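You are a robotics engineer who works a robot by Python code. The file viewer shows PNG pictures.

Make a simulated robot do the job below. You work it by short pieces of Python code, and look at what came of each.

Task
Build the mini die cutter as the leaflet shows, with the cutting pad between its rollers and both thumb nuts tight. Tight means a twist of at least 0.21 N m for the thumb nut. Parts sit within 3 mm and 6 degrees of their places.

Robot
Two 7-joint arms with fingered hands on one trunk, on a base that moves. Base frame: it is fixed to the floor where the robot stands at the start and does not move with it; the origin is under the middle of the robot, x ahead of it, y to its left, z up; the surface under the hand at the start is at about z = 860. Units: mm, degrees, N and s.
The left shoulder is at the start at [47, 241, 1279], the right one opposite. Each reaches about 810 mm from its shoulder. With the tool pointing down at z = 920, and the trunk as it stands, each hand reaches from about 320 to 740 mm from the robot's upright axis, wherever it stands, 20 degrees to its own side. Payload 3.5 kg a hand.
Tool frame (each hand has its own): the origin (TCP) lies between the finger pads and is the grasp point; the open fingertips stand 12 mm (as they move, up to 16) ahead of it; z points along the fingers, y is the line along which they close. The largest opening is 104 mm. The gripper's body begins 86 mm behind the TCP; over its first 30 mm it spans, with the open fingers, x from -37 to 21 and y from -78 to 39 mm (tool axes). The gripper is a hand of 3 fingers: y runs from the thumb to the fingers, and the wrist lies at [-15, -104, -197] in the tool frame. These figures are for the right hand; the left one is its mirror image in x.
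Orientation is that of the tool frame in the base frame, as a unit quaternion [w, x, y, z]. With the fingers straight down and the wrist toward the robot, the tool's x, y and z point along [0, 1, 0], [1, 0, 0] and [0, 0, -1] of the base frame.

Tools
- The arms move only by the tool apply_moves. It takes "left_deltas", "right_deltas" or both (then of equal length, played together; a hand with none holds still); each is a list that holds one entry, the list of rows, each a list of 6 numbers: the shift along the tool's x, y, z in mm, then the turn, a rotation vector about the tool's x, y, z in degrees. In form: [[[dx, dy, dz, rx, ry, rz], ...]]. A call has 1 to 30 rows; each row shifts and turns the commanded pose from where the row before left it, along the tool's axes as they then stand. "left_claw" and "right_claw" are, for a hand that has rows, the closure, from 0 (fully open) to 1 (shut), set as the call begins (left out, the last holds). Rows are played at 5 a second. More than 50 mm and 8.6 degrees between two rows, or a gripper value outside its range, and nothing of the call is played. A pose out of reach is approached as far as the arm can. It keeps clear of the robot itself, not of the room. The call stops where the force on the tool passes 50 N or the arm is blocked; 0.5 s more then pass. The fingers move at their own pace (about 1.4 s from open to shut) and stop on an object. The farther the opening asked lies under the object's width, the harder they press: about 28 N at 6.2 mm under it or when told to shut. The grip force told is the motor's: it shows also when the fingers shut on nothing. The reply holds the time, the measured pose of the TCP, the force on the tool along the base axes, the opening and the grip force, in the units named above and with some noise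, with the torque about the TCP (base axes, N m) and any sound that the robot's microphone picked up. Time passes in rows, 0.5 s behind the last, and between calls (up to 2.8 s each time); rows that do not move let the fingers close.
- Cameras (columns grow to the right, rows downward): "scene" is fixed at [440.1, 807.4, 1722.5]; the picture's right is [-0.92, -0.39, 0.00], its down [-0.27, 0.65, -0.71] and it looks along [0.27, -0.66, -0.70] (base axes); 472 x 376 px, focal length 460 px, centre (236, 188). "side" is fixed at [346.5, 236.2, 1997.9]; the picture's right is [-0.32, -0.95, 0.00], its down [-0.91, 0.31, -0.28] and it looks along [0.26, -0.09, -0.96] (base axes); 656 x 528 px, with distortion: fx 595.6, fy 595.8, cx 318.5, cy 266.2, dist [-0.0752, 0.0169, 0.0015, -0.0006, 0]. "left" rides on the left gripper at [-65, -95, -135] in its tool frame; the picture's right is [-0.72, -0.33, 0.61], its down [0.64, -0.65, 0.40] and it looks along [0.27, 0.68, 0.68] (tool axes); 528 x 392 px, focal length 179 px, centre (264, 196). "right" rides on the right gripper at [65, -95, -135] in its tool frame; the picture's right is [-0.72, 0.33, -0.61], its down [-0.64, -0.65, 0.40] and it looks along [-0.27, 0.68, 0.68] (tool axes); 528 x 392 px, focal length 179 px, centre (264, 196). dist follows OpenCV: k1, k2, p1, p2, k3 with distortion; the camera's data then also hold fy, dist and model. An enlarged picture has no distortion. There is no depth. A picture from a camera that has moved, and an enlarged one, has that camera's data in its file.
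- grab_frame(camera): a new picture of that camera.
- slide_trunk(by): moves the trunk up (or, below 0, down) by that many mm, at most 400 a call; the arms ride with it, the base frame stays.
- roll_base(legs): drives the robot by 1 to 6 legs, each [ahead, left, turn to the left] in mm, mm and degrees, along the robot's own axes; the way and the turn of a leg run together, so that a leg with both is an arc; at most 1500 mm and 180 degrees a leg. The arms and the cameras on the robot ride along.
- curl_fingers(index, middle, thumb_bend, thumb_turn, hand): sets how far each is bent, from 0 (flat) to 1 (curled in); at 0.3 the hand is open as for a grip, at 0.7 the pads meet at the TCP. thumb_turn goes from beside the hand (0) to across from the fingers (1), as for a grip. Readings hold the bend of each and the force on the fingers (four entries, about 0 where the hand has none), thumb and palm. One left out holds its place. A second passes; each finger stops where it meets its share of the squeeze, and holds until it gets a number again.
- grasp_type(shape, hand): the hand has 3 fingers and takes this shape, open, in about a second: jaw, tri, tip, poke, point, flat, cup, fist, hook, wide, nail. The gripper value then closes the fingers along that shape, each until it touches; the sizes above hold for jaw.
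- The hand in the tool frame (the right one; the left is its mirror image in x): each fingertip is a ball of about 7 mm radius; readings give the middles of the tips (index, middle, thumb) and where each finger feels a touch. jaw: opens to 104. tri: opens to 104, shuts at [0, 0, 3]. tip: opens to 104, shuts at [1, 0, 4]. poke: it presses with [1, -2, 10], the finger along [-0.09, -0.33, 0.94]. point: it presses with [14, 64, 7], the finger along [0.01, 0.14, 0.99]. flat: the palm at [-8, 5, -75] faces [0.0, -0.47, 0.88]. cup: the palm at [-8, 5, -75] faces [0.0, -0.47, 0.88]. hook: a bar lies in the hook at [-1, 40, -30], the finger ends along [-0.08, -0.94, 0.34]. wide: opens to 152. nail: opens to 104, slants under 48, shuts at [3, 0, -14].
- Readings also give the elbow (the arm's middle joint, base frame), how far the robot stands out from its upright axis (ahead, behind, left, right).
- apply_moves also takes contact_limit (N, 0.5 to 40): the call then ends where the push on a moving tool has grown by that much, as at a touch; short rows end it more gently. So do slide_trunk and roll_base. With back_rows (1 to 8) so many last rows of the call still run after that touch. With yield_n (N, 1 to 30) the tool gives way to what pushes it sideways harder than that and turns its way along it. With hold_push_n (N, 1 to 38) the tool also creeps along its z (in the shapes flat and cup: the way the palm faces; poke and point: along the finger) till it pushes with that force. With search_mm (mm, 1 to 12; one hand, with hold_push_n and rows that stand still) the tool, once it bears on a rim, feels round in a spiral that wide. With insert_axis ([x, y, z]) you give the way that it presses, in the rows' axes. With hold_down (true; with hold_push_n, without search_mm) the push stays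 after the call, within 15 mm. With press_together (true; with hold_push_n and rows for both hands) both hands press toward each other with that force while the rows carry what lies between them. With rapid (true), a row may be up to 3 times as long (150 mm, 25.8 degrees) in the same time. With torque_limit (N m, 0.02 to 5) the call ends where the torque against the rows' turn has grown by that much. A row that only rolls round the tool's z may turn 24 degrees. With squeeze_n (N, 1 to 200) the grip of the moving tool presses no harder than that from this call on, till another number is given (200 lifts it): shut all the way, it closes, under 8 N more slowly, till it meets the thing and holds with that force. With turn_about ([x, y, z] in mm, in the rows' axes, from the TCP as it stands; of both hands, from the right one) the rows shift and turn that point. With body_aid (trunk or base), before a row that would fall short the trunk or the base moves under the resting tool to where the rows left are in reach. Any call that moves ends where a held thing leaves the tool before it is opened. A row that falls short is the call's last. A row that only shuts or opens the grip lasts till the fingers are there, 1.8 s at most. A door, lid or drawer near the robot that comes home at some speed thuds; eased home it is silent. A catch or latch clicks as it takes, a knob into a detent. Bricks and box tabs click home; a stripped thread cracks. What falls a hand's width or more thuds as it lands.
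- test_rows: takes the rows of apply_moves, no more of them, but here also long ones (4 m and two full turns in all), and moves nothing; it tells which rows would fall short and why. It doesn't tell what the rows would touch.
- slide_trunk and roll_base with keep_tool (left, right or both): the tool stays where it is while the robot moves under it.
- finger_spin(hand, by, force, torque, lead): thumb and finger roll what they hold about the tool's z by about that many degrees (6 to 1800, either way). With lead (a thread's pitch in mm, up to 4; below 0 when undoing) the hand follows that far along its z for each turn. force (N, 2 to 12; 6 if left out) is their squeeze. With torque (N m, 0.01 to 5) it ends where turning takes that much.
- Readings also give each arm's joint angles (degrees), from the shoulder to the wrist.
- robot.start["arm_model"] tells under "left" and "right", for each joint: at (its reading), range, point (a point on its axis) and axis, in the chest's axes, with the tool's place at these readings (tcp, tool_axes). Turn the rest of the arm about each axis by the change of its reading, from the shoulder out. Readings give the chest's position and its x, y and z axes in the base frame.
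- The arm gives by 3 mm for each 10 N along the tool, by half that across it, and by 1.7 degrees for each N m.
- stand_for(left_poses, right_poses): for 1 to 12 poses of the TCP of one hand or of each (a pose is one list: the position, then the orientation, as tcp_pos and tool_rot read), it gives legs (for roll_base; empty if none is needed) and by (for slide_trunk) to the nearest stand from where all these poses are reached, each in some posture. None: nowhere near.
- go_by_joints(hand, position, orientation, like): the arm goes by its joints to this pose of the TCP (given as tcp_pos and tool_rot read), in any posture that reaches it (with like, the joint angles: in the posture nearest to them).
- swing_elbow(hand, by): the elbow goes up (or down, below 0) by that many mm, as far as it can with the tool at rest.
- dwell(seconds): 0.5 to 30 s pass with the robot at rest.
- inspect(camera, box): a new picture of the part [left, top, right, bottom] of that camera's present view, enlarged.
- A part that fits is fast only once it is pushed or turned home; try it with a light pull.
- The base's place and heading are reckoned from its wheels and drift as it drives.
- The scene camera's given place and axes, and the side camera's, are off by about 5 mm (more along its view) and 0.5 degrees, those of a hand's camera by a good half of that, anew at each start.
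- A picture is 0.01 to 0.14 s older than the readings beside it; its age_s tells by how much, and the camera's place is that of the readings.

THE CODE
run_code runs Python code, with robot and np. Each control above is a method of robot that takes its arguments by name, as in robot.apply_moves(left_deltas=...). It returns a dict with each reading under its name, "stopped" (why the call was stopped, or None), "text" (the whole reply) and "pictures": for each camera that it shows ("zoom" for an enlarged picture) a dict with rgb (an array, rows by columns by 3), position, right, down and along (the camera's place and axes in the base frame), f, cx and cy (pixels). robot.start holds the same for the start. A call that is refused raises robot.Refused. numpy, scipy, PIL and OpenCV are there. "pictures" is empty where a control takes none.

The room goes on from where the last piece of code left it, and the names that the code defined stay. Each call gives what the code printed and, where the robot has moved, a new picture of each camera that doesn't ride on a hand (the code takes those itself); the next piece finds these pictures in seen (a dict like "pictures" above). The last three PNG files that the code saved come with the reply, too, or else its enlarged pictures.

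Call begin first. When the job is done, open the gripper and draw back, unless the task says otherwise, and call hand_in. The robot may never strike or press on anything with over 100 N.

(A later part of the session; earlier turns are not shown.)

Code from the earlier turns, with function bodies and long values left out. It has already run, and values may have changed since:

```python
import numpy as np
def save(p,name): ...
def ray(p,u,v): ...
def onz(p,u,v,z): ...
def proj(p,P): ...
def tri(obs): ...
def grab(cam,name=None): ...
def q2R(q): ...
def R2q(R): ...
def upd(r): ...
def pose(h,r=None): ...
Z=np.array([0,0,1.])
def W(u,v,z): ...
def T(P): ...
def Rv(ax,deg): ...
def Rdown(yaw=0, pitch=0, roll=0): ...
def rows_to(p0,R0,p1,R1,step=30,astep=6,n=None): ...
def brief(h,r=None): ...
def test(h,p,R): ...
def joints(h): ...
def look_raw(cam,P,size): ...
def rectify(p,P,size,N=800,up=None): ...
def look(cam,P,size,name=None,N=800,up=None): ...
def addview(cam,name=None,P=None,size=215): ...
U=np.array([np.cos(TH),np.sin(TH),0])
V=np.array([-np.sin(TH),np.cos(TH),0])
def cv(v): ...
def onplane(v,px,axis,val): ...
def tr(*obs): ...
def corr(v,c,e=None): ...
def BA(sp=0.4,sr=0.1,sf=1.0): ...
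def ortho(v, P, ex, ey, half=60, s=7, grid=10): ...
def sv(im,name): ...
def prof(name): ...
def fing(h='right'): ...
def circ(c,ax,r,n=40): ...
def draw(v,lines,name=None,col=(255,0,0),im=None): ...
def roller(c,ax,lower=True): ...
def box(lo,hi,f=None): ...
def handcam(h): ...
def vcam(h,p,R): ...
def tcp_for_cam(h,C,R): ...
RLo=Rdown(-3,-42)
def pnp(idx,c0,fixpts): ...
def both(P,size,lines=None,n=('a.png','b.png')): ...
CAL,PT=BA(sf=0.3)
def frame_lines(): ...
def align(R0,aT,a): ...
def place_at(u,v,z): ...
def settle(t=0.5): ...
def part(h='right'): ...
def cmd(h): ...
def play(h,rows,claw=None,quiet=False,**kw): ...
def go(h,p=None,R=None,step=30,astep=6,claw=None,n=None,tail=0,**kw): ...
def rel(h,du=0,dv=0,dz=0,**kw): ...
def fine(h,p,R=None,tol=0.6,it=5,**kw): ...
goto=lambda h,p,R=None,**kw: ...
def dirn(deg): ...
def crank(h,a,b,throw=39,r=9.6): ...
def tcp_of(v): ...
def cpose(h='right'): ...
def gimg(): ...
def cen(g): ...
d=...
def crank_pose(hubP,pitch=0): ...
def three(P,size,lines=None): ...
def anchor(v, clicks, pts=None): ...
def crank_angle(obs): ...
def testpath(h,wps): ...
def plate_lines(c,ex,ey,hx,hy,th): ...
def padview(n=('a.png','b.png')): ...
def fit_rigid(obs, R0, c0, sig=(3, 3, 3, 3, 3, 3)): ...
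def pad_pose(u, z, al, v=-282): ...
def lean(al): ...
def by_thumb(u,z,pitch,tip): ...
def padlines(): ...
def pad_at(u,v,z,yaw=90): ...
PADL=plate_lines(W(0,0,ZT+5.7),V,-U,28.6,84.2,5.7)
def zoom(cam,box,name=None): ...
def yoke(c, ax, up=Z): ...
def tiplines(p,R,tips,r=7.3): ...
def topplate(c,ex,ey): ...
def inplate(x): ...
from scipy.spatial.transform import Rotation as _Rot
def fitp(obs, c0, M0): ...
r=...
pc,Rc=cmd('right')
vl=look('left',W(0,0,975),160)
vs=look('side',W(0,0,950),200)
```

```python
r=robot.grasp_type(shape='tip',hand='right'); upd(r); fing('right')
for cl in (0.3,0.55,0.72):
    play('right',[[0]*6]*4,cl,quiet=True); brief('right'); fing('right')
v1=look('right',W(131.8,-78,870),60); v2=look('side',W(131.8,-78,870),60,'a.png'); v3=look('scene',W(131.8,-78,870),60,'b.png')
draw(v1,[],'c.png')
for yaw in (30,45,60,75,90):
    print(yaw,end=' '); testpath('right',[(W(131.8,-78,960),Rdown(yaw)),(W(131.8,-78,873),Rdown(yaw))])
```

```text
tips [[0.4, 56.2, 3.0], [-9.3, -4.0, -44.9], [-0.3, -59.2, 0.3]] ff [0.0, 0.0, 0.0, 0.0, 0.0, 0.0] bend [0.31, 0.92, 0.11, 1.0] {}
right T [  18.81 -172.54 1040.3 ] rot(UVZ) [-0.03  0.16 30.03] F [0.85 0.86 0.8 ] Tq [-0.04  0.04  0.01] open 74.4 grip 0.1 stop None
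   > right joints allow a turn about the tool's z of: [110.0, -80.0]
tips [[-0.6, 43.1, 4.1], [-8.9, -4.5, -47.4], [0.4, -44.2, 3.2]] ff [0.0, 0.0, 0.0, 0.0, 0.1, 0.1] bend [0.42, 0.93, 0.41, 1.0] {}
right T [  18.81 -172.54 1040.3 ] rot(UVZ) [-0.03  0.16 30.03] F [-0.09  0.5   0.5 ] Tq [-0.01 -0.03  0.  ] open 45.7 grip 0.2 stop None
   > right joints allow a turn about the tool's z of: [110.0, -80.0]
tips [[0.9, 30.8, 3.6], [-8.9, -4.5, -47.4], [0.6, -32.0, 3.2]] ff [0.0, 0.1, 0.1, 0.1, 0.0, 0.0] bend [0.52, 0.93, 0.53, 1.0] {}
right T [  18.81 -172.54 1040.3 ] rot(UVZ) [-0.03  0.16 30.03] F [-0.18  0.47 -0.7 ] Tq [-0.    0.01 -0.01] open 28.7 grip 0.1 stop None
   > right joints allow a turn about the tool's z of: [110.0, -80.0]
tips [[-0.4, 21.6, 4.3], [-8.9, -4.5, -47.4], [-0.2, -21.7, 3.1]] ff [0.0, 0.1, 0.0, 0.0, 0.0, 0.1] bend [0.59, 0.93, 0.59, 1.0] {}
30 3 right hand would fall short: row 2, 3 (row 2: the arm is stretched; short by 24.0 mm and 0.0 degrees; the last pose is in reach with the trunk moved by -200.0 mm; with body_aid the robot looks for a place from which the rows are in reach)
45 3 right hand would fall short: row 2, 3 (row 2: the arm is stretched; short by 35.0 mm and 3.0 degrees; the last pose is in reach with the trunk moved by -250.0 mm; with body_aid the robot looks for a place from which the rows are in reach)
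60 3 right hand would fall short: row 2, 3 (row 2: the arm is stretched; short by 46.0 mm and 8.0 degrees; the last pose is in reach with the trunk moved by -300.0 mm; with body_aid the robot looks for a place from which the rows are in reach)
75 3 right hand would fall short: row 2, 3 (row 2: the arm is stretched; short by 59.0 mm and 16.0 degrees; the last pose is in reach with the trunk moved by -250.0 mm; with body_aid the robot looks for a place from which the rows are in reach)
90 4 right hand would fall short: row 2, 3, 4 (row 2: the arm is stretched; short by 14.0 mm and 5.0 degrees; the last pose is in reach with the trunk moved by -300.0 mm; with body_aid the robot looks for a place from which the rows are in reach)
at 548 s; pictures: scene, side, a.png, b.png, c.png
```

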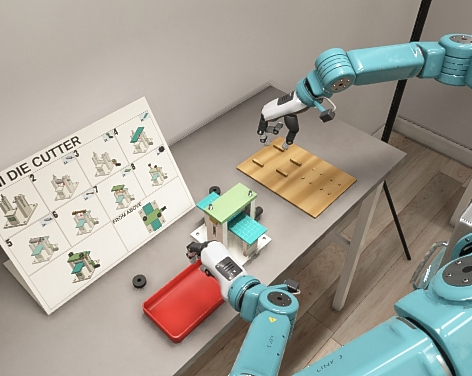

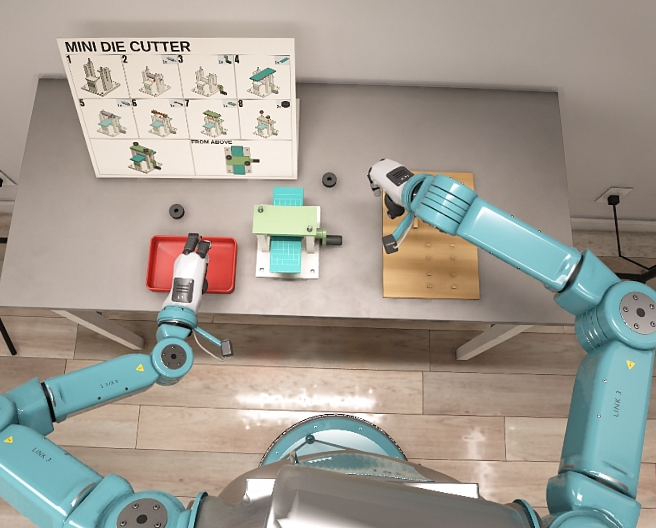

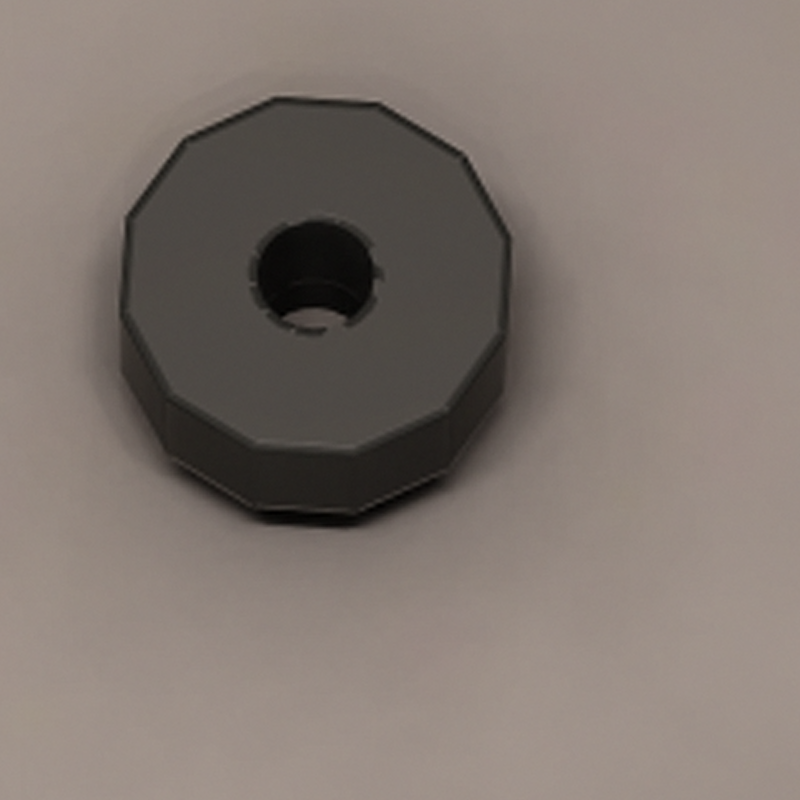

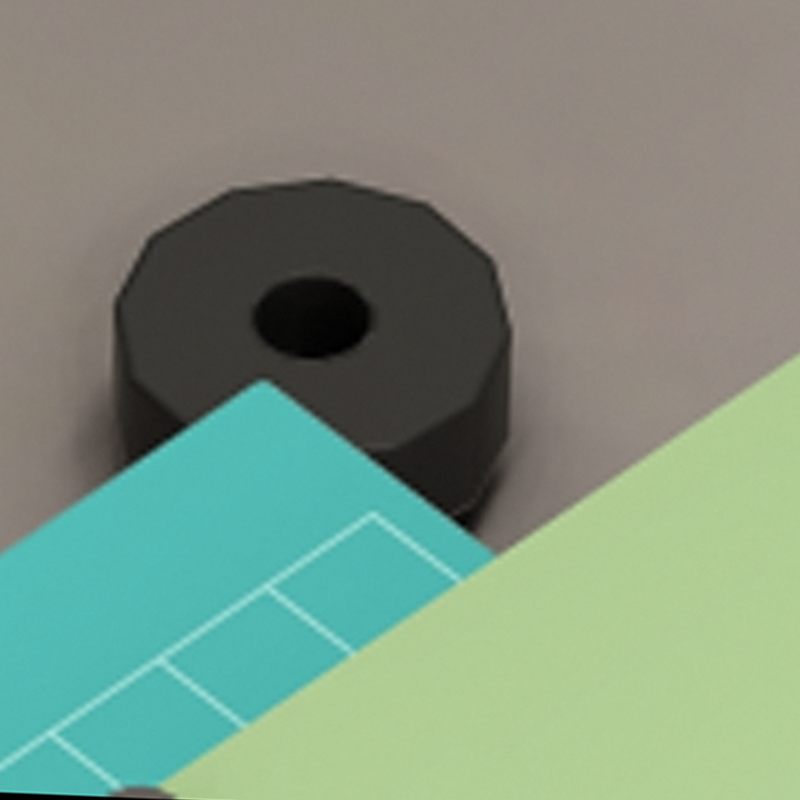

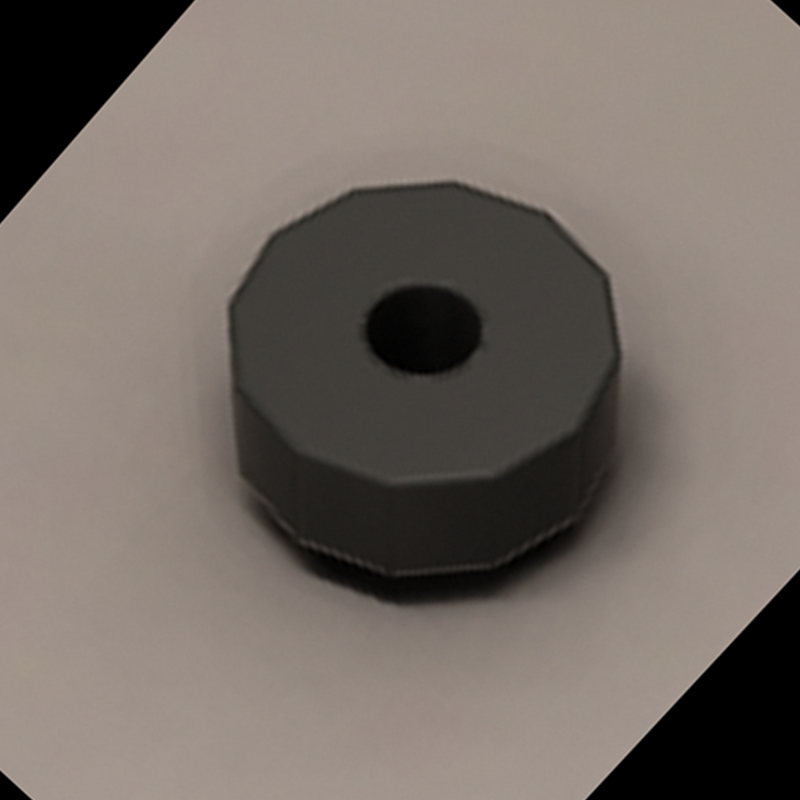

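```python
x=tr((v1,(423,329)),(v2,(316,272)),(v3,(313,317))); print('nR',x, 'PT',PT['nR'],T(PT['nR']),T(PT['nL']))
r=robot.dwell(seconds=0.5); upd(r)
for k in ['robot x, y, heading','stands out','trunk travel left (down, up)','chest position','left_elbow','right_elbow']: print(k,r[k])
print(T(np.array([*r['robot x, y, heading'][:2],0])), T(np.array(r['left_elbow'])),T(np.array(r['right_elbow'])))
def quat(R):
    q=_Rot.from_matrix(R).as_quat(); return [float(q[3]),float(q[0]),float(q[1]),float(q[2])]
def P7(p,R): return [float(a) for a in p]+quat(R)
nRp=W(*x[0])
for yaw in (45,60):
    print(robot.stand_for(right_poses=[P7(nRp,Rdown(yaw)),P7(nRp+Z*150,Rdown(yaw)),P7(W(-17,-44.7,1030),Rdown(yaw))])['text'])
v4=look('side',W(60,235,875),60,'a.png'); v5=look('scene',W(60,235,875),60,'b.png'); v6=look('left',W(60,235,875),60,'c.png')
```

```text
nR (array([131.9 , -78.91, 873.65]), [0.61, 1.09, 0.67]) PT [811.86  46.61 875.17] [131.82 -77.98 875.17] [ 55.6  229.78 873.12]
robot x, y, heading [161.1, 245.2, -21.0]
stands out [615.0, 240.0, 570.0, 413.0]
trunk travel left (down, up) [-374.0, 380.0]
chest position [185.6, 238.3, 1278.7]
left_elbow [490.0, 663.7, 1177.5]
right_elbow [343.2, -191.3, 1230.6]
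[-546.92 -125.19    0.  ] [-389.4   383.24 1177.5 ] [-220.79 -467.73 1230.6 ]
legs: [[150.0, 0.0, 0.0]]
by: -100.0
legs: [[150.0, 75.0, 0.0]]
by: -100.0
at 548 s; pictures: scene, side, a.png, b.png, c.png
```

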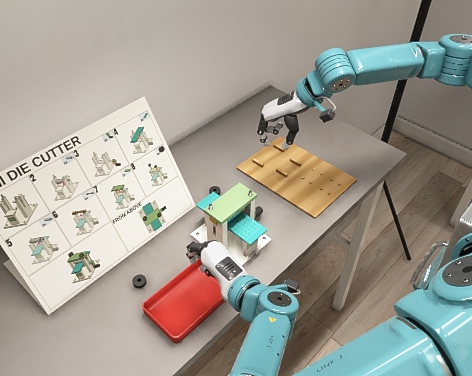

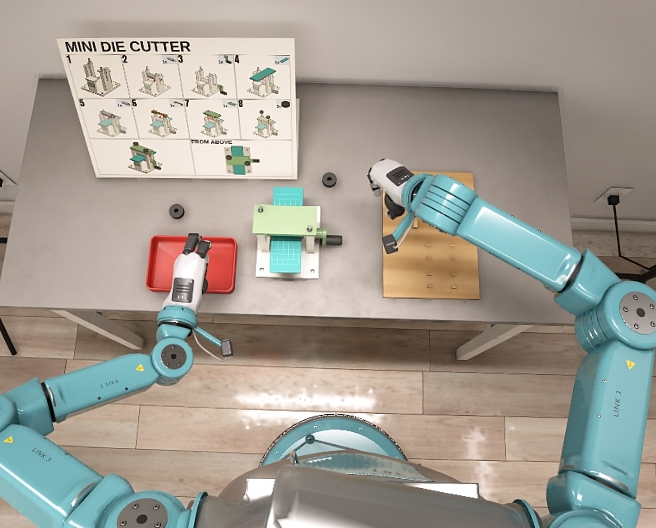

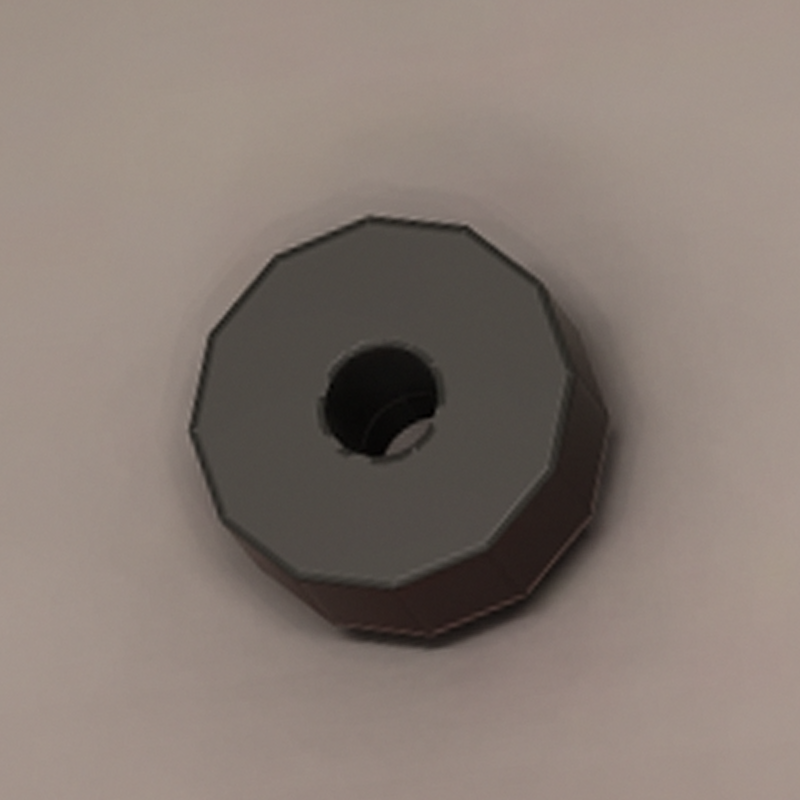

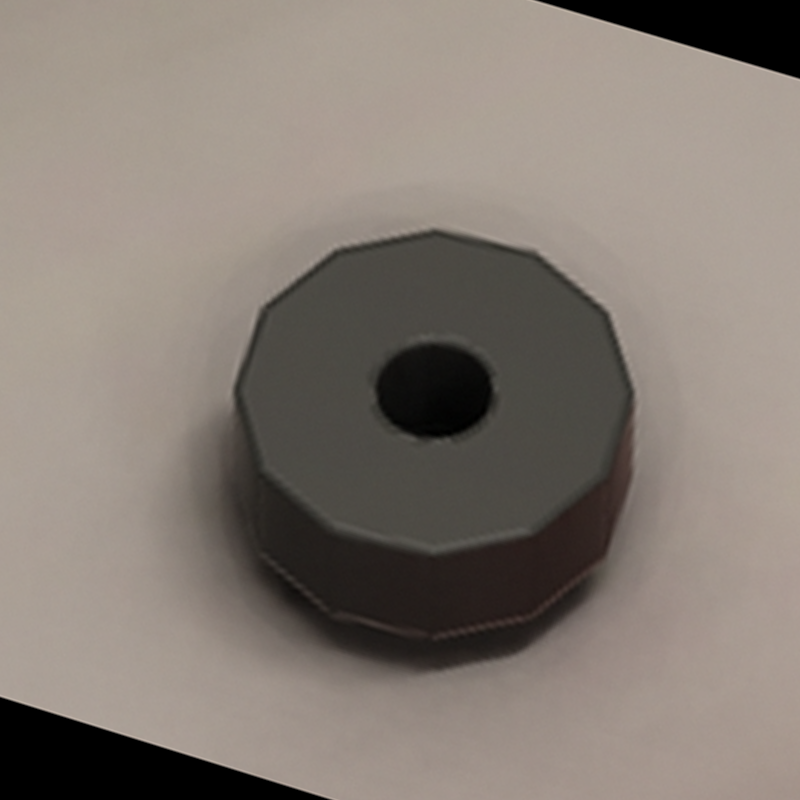

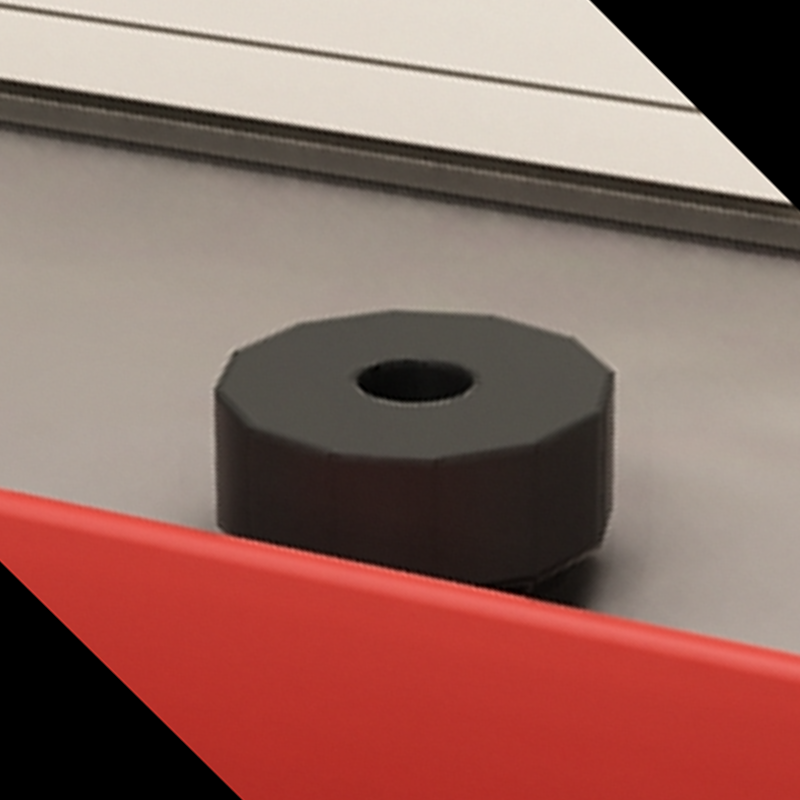

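```python
x=tr((v4,(382,402)),(v5,(435,390)),(v6,(416,380))); print('nL',x)
nL=x[0].copy()
def flats(v,pts,z):
    P=np.array([onplane(v,p,'z',z) for p in pts]); c=P.mean(0); d=P-c; a=np.degrees(np.arctan2(d[:,1],d[:,0])); 
    m=np.degrees(np.angle(np.mean(np.exp(1j*np.radians(a*12)))))/12
    return c,np.linalg.norm(d[:,:2],axis=1).mean(),(m+15+15)%30-15
print(flats(v4,[(372,216),(468,227),(544,287),(573,376),(557,471),(487,548),(393,589),(298,578),(222,517),(191,429),(209,332),(277,256)],874))
print(flats(v2,[(276,97),(379,102),(464,154),(512,238),(506,333),(449,412),(358,452),(257,446),(168,397),(120,312),(127,216),(186,140)],874))
brief('left'); print(joints('left'))
testpath('left',[(W(-30,220,1010),RLo),(W(30,230,1000),Rdown(0)),(W(55.6,230,873),Rdown(0)),(W(55,230,1050),Rdown(0)),(W(17,45,1040),Rdown(0)),(W(17,45,1000),Rdown(0))])
```

```text
nL (array([ 52.55, 226.71, 877.6 ]), [1.32, 1.39, 1.18])
(array([ 54.99, 228.62, 874.  ]), np.float64(14.832616155693641), np.float64(-12.35889343326535))
(array([132.02, -77.98, 874.  ]), np.float64(14.802506182020194), np.float64(-3.46299179824868))
left T [-58.24 146.71 964.4 ] rot(UVZ) [ -1.16 -42.02  -2.7 ] F [ 0.01 -0.32 -0.3 ] Tq [-0.    0.01  0.  ] open 8.5 grip 0.1 stop None
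left [52.4, 66.2, -93.6, 121.0, -40.8, -59.6, 112.9] elbow [-389.4   383.24 1177.5 ]
None
10 every row is in reach
at 548 s; pictures: scene, side
```

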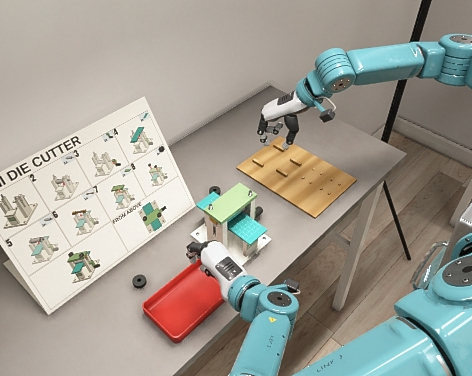

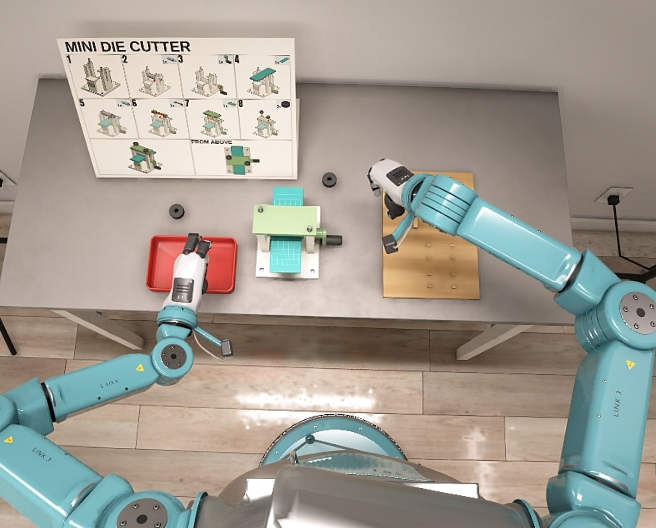

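```python
print(T(v6['position']))
go('left',W(-30,220,1010),RLo,step=25)
go('left',W(40,229,990),Rdown(-12.4),step=25,astep=6)
r=robot.grasp_type(shape='tip',hand='left'); upd(r)
play('left',[[0]*6]*4,0.58,quiet=True); fing('left')
RRo=Rdown(0,-42)
testpath('right',[(W(-58,-160,1020),RRo),(W(-58,-146,965),RRo)])
go('left',W(55,229,925),Rdown(-12.4),step=15,contact_limit=3)
settle(0.5); brief('left')
v1=look('left',W(55,229,890),110,'a.png'); v2=look('scene',W(55,229,890),110,'b.png'); v3=look('side',W(55,229,890),110,'c.png')
```

```text
[-222.26   89.59 1002.9 ]
left T [ -31.4   216.74 1009.  ] rot(UVZ) [ -1.36 -41.86  -2.76] F [ 0.12 -0.6   0.5 ] Tq [-0.   -0.02  0.  ] open 8.5 grip 0.1 stop None
   > left joints allow a turn about the tool's z of: [40.0, -130.0]
left T [ 39.1 228.1 991.8] rot(UVZ) [  0.04   0.25 -12.43] F [-0.25  0.65  0.6 ] Tq [-0.04 -0.   -0.01] open 8.5 grip 0.1 stop None
   > left joints allow a turn about the tool's z of: [0.0, -120.0]
tips [[-0.4, 28.5, 3.7], [8.8, -4.4, -47.4], [-0.7, -29.8, 3.0]] ff [0.1, 0.0, 0.0, 0.0, 0.0, 0.1] bend [0.53, 0.93, 0.53, 1.0] {}
4 every row is in reach
left T [ 54.11 227.2  924.6 ] rot(UVZ) [ -0.16  -0.03 -12.33] F [-0.68 -0.47 -0.1 ] Tq [-0.01  0.05  0.01] open 42.9 grip 0.0 stop None
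   > left joints allow a turn about the tool's z of: [0.0, 0.0]
left T [ 53.89 227.23 924.5 ] rot(UVZ) [ -0.16  -0.03 -12.33] F [ 0.13 -0.06 -0.1 ] Tq [-0.02 -0.02  0.01] open 42.9 grip 0.0 stop None
at 558 s; pictures: scene, side, a.png, b.png, c.png
```

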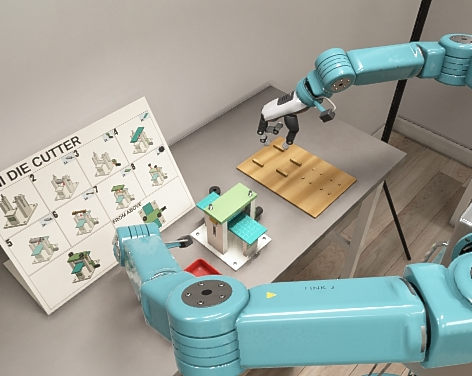

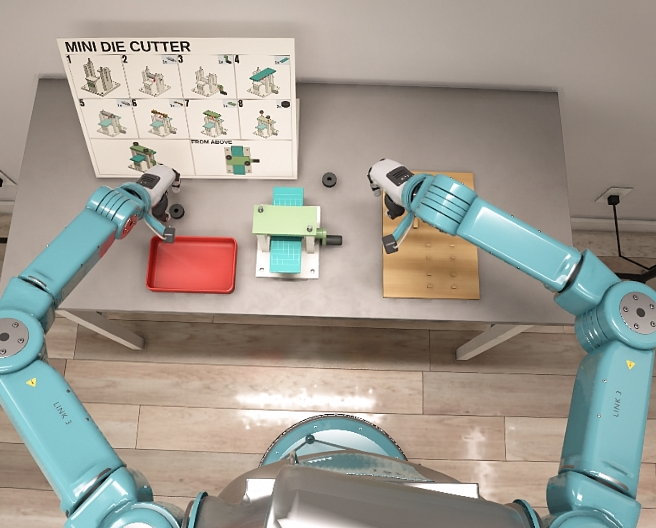

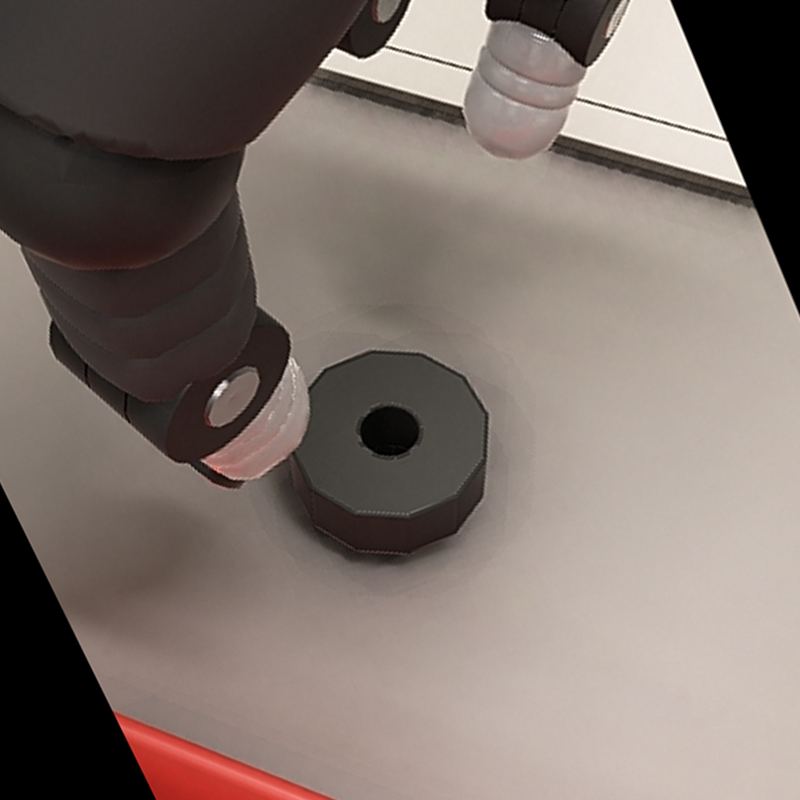

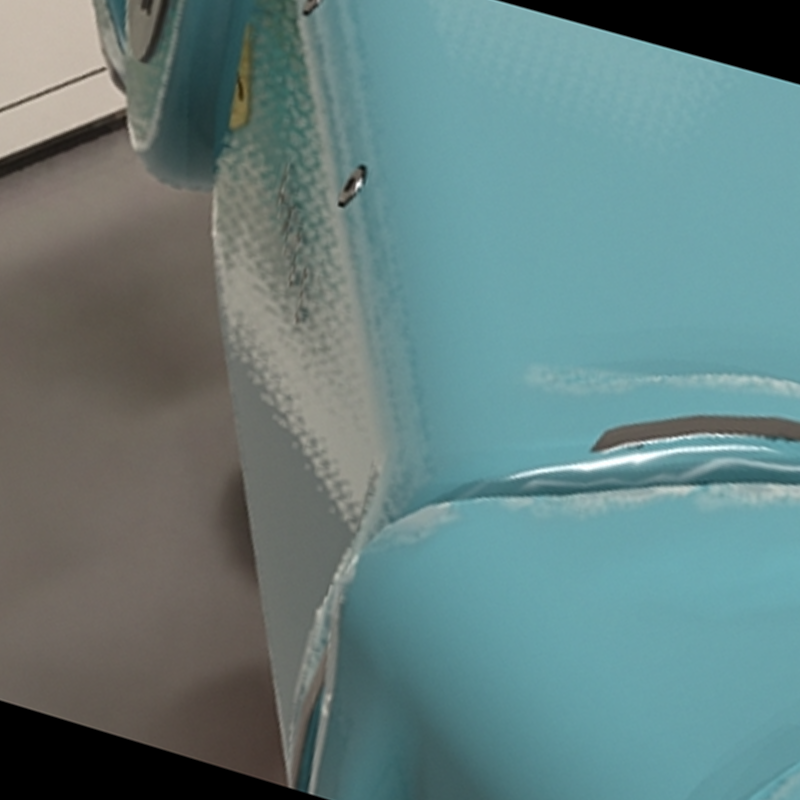

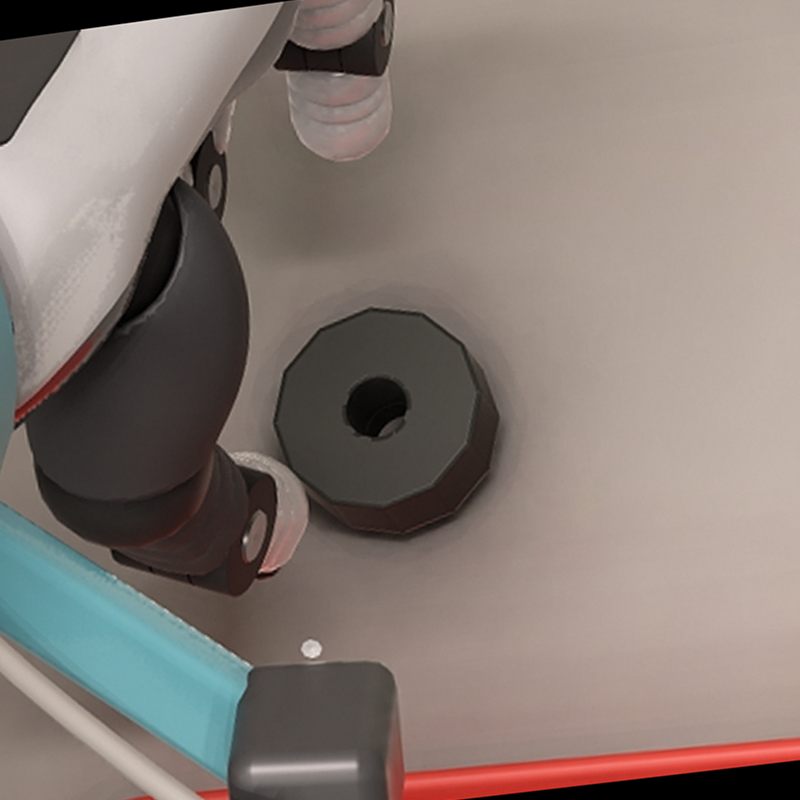

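```python
print('nut',tr((v1,(389,430)),(v3,(377,406))))
print('index',tr((v1,(513,110)),(v3,(340,110))))
print('thumb',tr((v1,(248,418)),(v3,(255,505))))
p,R=pose('left'); fing('left')
print(T(p+R@np.array([-0.4,28.5,3.7])),T(p+R@np.array([-0.5,-29.6,3.0])))
joints('left'); print([j['range'] for j in robot.start['arm_model']['left']['joints']] if 'joints' in robot.start['arm_model']['left'] else robot.start['arm_model']['left'])
for yaw in (-12.4,17.6,-42.4): testpath('left',[(W(55,229,920),Rdown(yaw)),(W(55,229,872),Rdown(yaw))])
```

```text
nut (array([ 55.46, 229.14, 873.46]), [0.41, 0.41])
index (array([ 81.55, 221.83, 918.22]), [0.21, 0.21])
thumb (array([ 29.06, 236.25, 910.33]), [0.34, 0.34])
tips [[-0.4, 28.5, 3.7], [8.8, -4.4, -47.4], [-0.7, -29.8, 3.0]] ff [0.0, 0.0, 0.0, 0.0, 0.1, 0.1] bend [0.53, 0.93, 0.53, 1.0] {}
[ 81.64 220.74 920.82] [ 24.86 233.05 921.48]
left [88.9, 49.4, -113.0, 71.4, 83.7, -26.9, 17.8] elbow [-288.44  329.59 1244.6 ]
{'at': [93.86, 43.81, -50.2, 130.25, 76.26, -115.17, 74.08], 'range': [[-66.0, 170.0], [-23.0, 147.0], [-147.0, 147.0], [2.0, 144.0], [-164.0, 164.0], [-115.0, 115.0], [-172.0, 172.0]], 'point': [[20.0, 173.5, 0.0], [20.0, 240.5, 0.0], [85.1, 303.2, 4.4], [251.2, 433.4, 34.0], [267.7, 360.7, 90.7], [250.1, 195.9, 182.2], [286.4, 196.0, 140.8]], 'axis': [[0.0, -1.0, 0.0], [-0.0673, 0.0, 0.9977], [-0.72, -0.6923, -0.0486], [0.4939, -0.4619, -0.7367], [0.0931, 0.8704, -0.4834], [-0.7225, -0.2749, -0.6343], [-0.6596, -0.0006, 0.7516]], 'slides': [False, False, False, False, False, False, False], 'tcp': [368.9, 180.9, -6.7], 'tool_axes': [[-0.0009, 1.0, 0.0001], [0.9972, 0.0009, 0.0745], [0.0745, 0.0001, -0.9972]]}
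2 every row is in reach
3 every row is in reach
3 every row is in reach
at 558 s; pictures: scene, side
```

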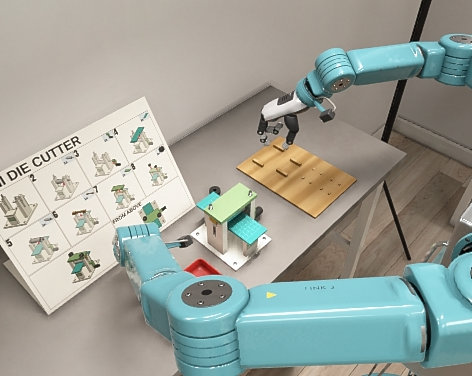

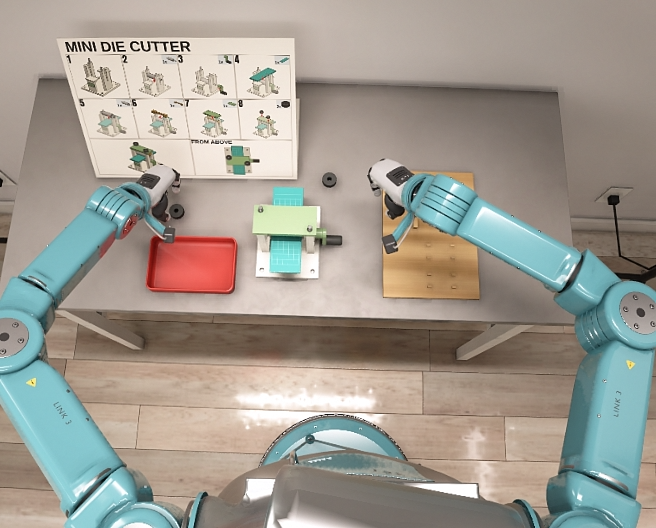

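```python
Rn_=Rdown(-12.4)
go('left',W(56.5,229.3,890),Rn_,step=7,contact_limit=3)
settle(0.3); brief('left')
p,R=pose('left'); pc,_=cmd('left')
d=W(55.9,228.0,0)-p; d[2]=0; print(np.round(d,2))
go('left',pc+0.7*d+Z*(874.6-p[2]),Rn_,step=2.5,contact_limit=2.5)
settle(0.5); brief('left'); fing('left')
v1=look('left',W(55,229,872),80,'a.png'); v3=look('side',W(55,229,872),80,'b.png')
```

```text
left T [ 55.97 230.17 888.2 ] rot(UVZ) [ -0.16  -0.03 -12.33] F [ 0.87 -0.31 -0.3 ] Tq [ 0.04  0.   -0.02] open 42.9 grip 0.2 stop None
   > left joints allow a turn about the tool's z of: [0.0, 0.0]
Traceback (most recent call last):
  File "code146", line 3, in <module>
    settle(0.3); brief('left')
    ~~~~~~^^^^^
  File "code33", line 2, in settle
    def settle(t=0.5): upd(robot.dwell(seconds=t))
                           ~~~~~~~~~~~^^^^^^^^^^^
Refused: 0.3 is not a number from 0.5 to 30
at 560 s; pictures: scene, side
```

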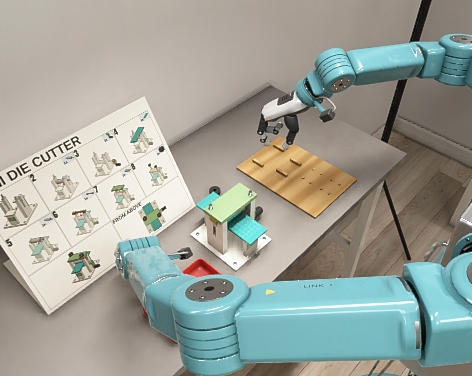

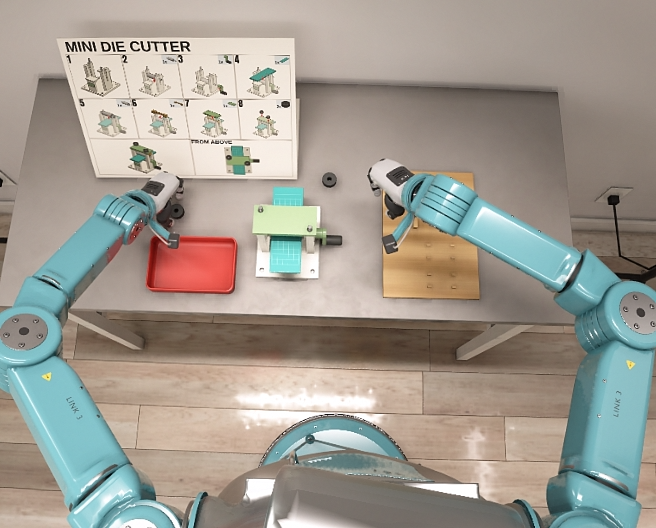

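```python
settle(0.5); brief('left')
p,R=pose('left'); pc,_=cmd('left')
d=W(55.9,228.0,0)-p; d[2]=0; print(np.round(d,2))
go('left',pc+0.6*d+Z*(875.0-p[2]),Rn_,step=2.5,contact_limit=2.5)
settle(0.5); brief('left'); fing('left')
v1=look('left',W(55,229,872),80,'a.png'); v3=look('side',W(55,229,872),80,'b.png')
```

```text
left T [ 55.97 230.17 888.3 ] rot(UVZ) [ -0.16  -0.03 -12.33] F [-0.52  0.23 -0.2 ] Tq [-0.04 -0.   -0.02] open 42.9 grip 0.1 stop None
[-0.84 -2.    0.  ]
left T [ 56.12 227.55 875.5 ] rot(UVZ) [ -0.16  -0.03 -12.33] F [ 0.42 -0.27 -0.9 ] Tq [ 0.   -0.01  0.  ] open 42.9 grip 0.1 stop None
   > left joints allow a turn about the tool's z of: [0.0, 0.0]
left T [ 56.25 227.49 875.6 ] rot(UVZ) [ -0.16  -0.03 -12.33] F [ 0.11 -0.28  1.1 ] Tq [0.02 0.01 0.  ] open 42.9 grip 0.1 stop None
tips [[-0.4, 28.5, 3.7], [8.8, -4.4, -47.4], [-0.7, -29.8, 3.0]] ff [0.0, 0.1, 0.0, 0.1, 0.0, 0.1] bend [0.53, 0.93, 0.53, 1.0] {}
at 563 s; pictures: scene, side, a.png, b.png
```

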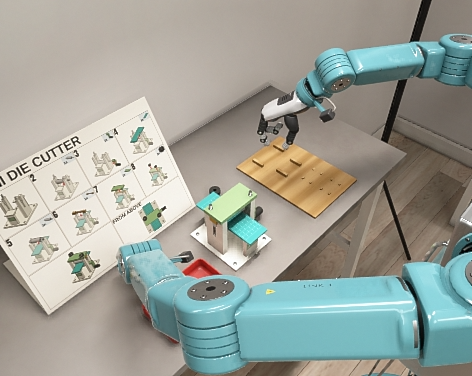

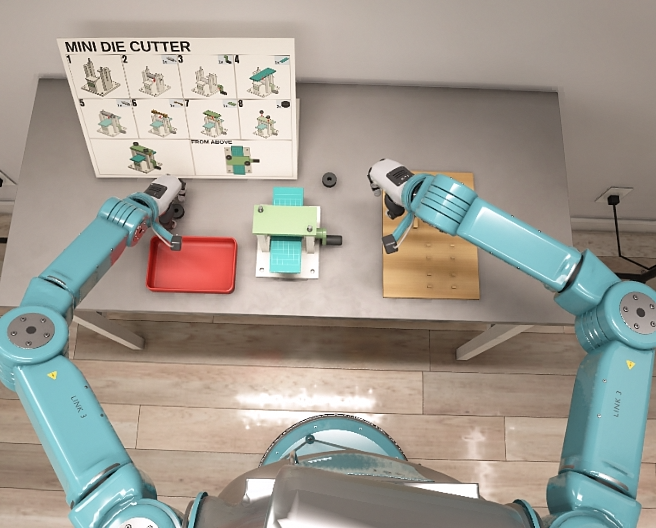

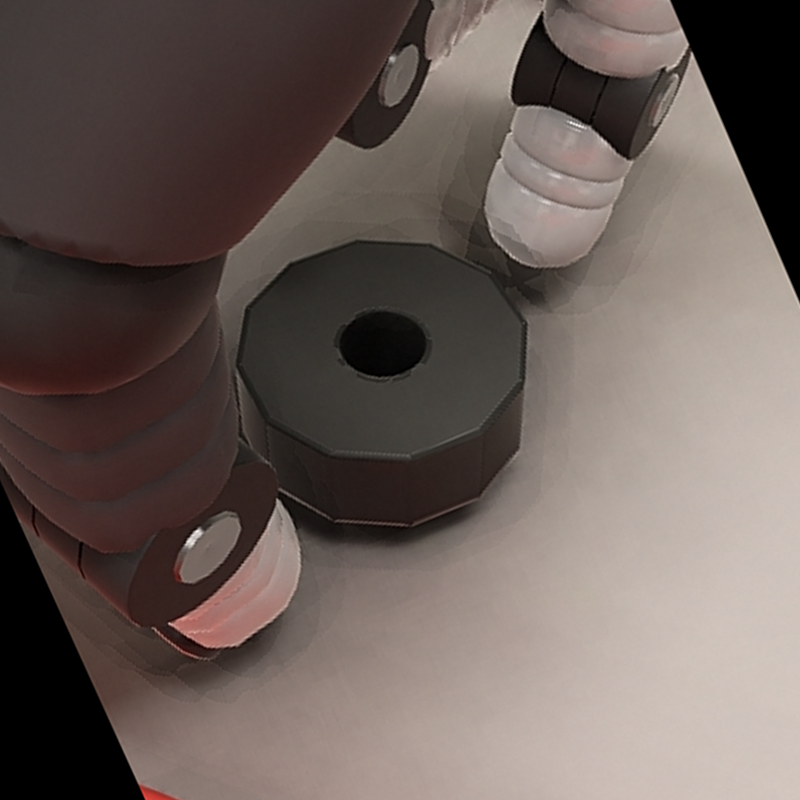

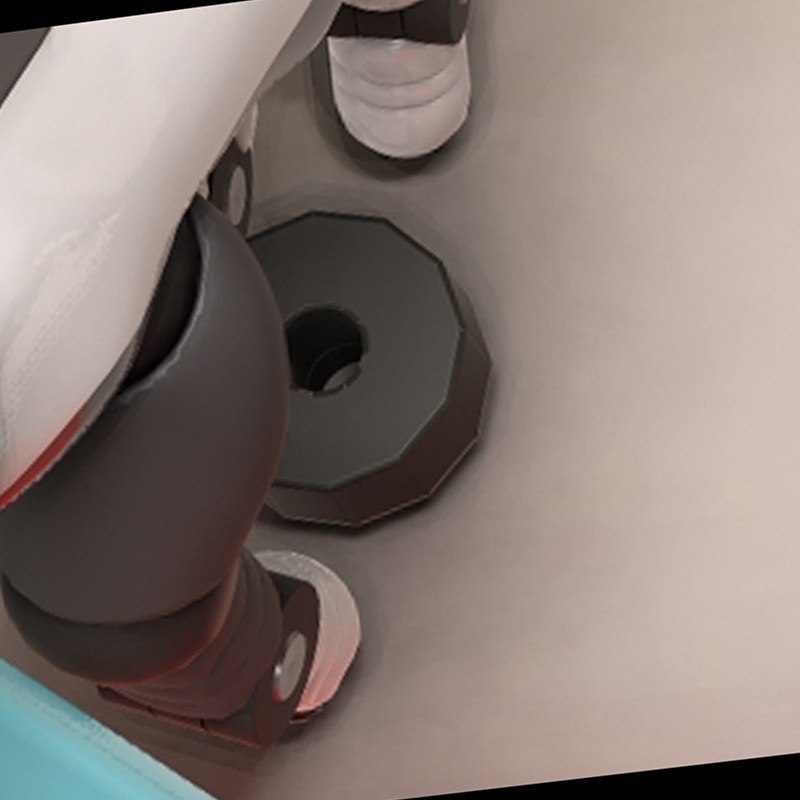

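```python
a=tr((v1,(383,344)),(v3,(325,350)));b=tr((v1,(547,206)),(v3,(403,90)));c=tr((v1,(224,571)),(v3,(287,624)))
print(a,b,c); m=(b[0]+c[0])/2; d=W(*m)-W(*a[0]); print('mid - nut top in tool',Rn_.T@d)
print('head bottom edge',tr((v1,(415,525)),(v3,(358,527))),tr((v1,(412,458)),(v3,(333,491))))
```

```text
(array([ 54.16, 228.29, 875.85]), [0.56, 0.56]) (array([ 82.79, 221.02, 871.4 ]), [0.38, 0.38]) (array([ 28.78, 234.48, 867.24]), [0.39, 0.39])
mid - nut top in tool [-0.18  1.7   6.53]
head bottom edge (array([ 34.13, 220.45, 878.18]), [3.3, 3.3]) (array([ 35.72, 221.27, 885.5 ]), [3.07, 3.07])
at 563 s; pictures: none, as the robot has not moved
```

```python
play('left',[[0]*6]*9,1.0,squeeze_n=4); fing('left')
play('left',[[0]*6]*3,1.0,squeeze_n=7); fing('left')
pc,Rc=cmd('left')
go('left',pc+Z*25,Rc,step=5,contact_limit=5); settle(0.5); brief('left'); fing('left')
v1=look('left',W(55,229,897),80,'a.png'); v3=look('side',W(55,229,897),80,'b.png')
```

```text
left T [ 56.21 227.58 875.7 ] rot(UVZ) [ -0.16  -0.03 -12.33] F [-0.09  0.5  -0.5 ] Tq [-0.01 -0.01  0.  ] open 24.9 grip 3.8 stop None
   > left joints allow a turn about the tool's z of: [0.0, 0.0]
tips [[0.1, 18.1, 4.5], [9.9, -3.9, -54.4], [0.0, -21.5, 2.9]] ff [3.5, 0.0, 0.0, 0.0, 3.6, 0.0] bend [0.61, 0.98, 0.59, 1.0] {'left_touch': [[2.0, 12.8, 3.6], None, [1.4, -17.4, 2.7]]}
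left T [ 56.21 227.58 875.7 ] rot(UVZ) [ -0.16  -0.03 -12.33] F [ 0.11  1.11 -0.1 ] Tq [ 0.01  0.01 -0.02] open 24.7 grip 3.1 stop None
   > left joints allow a turn about the tool's z of: [0.0, 0.0]
tips [[0.1, 18.1, 4.5], [9.5, -2.9, -55.6], [0.0, -21.5, 2.9]] ff [3.0, 0.0, 0.0, 0.1, 3.2, 0.0] bend [0.6, 0.99, 0.59, 1.0] {'left_touch': [[1.2, 12.4, 3.4], None, [3.3, -16.0, 3.3]]}
left T [ 56.5  229.08 902.  ] rot(UVZ) [ -0.07  -0.09 -12.33] F [-0.8   0.12 -0.6 ] Tq [-0.05  0.    0.01] open 24.7 grip 3.4 stop None
   > left joints allow a turn about the tool's z of: [0.0, 0.0]
left T [ 56.53 228.99 901.8 ] rot(UVZ) [ -0.16  -0.03 -12.33] F [-0.35  0.08 -0.3 ] Tq [-0.02 -0.02 -0.03] open 24.7 grip 3.2 stop None
tips [[0.1, 18.1, 4.5], [8.9, -4.3, -55.7], [0.0, -21.5, 2.9]] ff [3.1, 0.0, 0.0, 0.0, 3.3, 0.0] bend [0.6, 0.98, 0.58, 1.0] {'left_touch': [[1.4, 12.8, 4.4], None, [2.2, -16.2, 2.1]]}
at 568 s; pictures: scene, side, a.png, b.png
```

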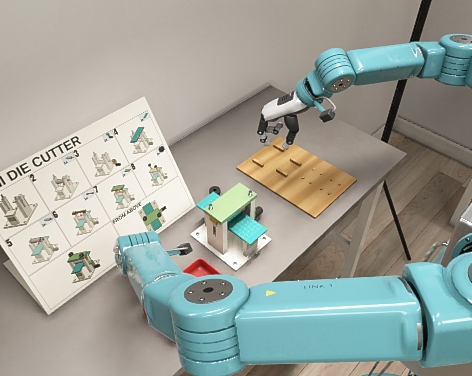

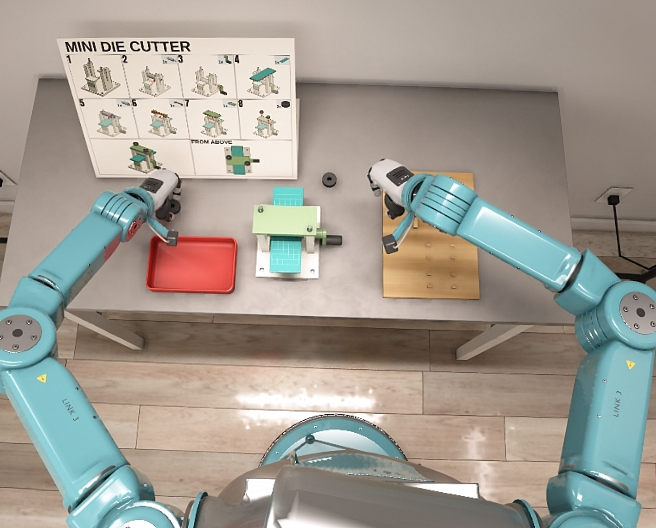

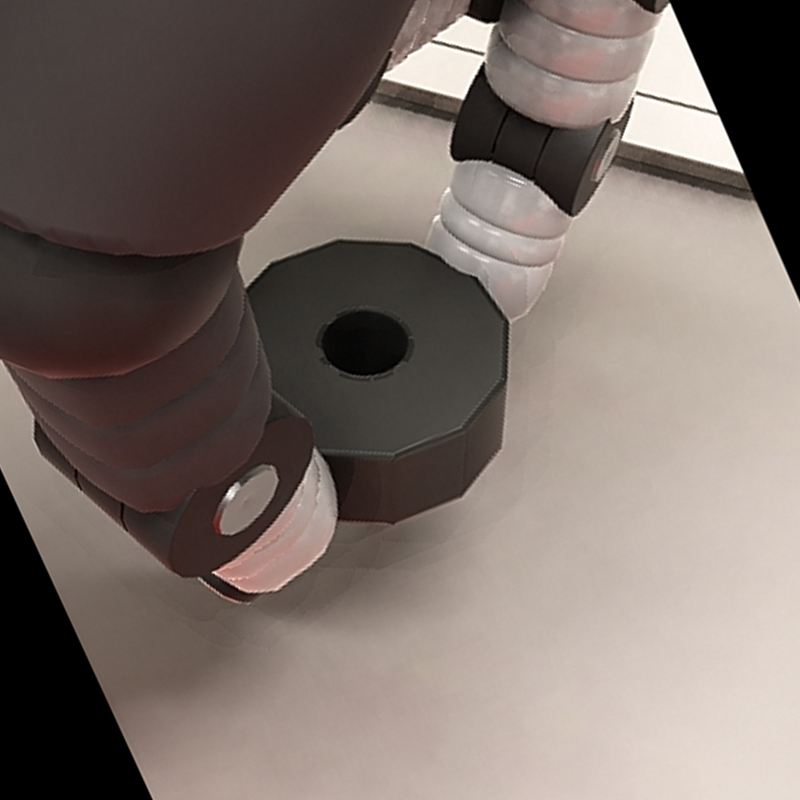

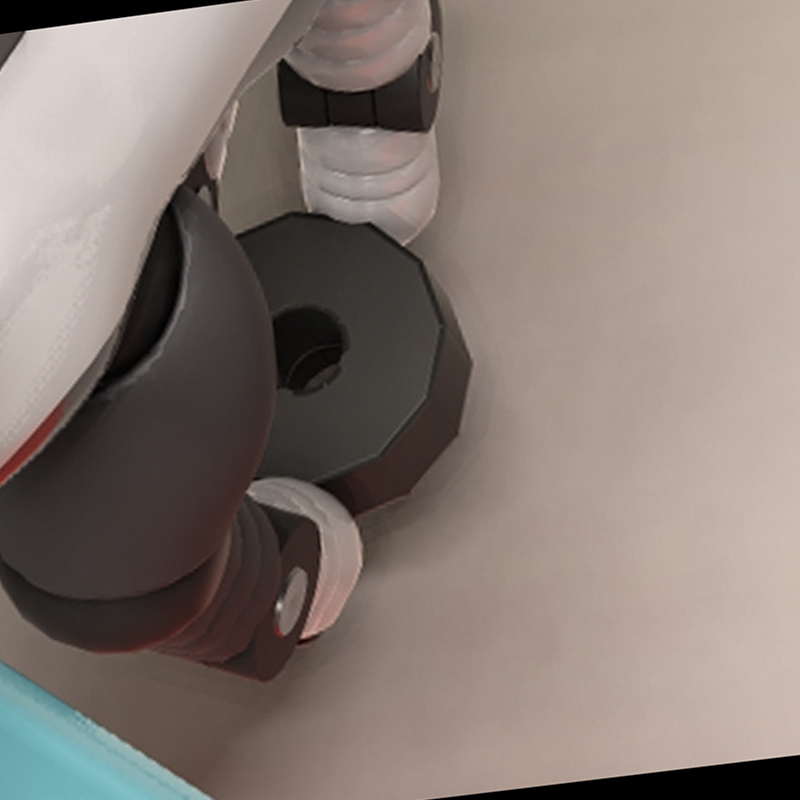

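```python
go('left',W(50,229,1040),Rdown(-12.4),step=20)
go('right',W(-58,-165,1020),RRo,step=25,astep=6,claw=0.9)
go('right',W(-58,-150,965),RRo,step=15,contact_limit=3)
go('left',W(18.5,43.3,1040),Rdown(0),step=20,astep=4)
settle(0.5); brief('left'); fing('left'); joints('left')
v1=look('left',W(17,45,1015),90,'a.png'); v2=look('right',W(17,45,1015),90,'b.png'); v3=look('side',W(17,45,1015),90,'c.png')
```

```text
left T [  51.52  229.21 1040.3 ] rot(UVZ) [ -0.07  -0.09 -12.33] F [ 1.11 -0.11  0.4 ] Tq [-0.    0.04 -0.01] open 24.7 grip 3.1 stop None
   > left joints allow a turn about the tool's z of: [60.0, -120.0]
right T [ -57.5  -164.82 1018.3 ] rot(UVZ) [  0.33 -41.91   0.26] F [ 0.27 -0.43  0.4 ] Tq [-0.   -0.02  0.04] open 8.9 grip 0.1 stop None
   > right joints allow a turn about the tool's z of: [70.0, -120.0]
right T [ -58.26 -151.94  965.1 ] rot(UVZ) [ -0.02 -41.82  -0.16] F [-0.7  0.7  0.5] Tq [0.02 0.02 0.  ] open 8.9 grip 0.1 stop None
   > right joints allow a turn about the tool's z of: [80.0, -120.0]
left T [  16.94   44.32 1039.4 ] rot(UVZ) [ 0.03 -0.16 -0.24] F [ 0.29 -0.21 -0.1 ] Tq [-0.01  0.01 -0.01] open 24.7 grip 3.3 stop None
   > left joints allow a turn about the tool's z of: [110.0, -110.0]
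left T [  16.72   44.35 1039.2 ] rot(UVZ) [-0.06 -0.09  0.17] F [-0.73 -0.06  0.8 ] Tq [-0.01  0.01  0.01] open 22.4 grip 3.0 stop None
tips [[0.1, 18.1, 4.5], [8.7, -4.5, -54.5], [0.0, -21.5, 2.9]] ff [3.2, 0.0, 0.0, 0.0, 3.3, 0.0] bend [0.61, 0.97, 0.6, 1.0] {'left_touch': [[1.9, 13.7, 3.6], None, [0.7, -16.0, 2.5]]}
left [104.2, 36.5, -111.6, 98.9, 58.1, -59.0, 75.9] elbow [-247.56  273.71 1314.  ]
at 578 s; pictures: scene, side, a.png, b.png, c.png
```

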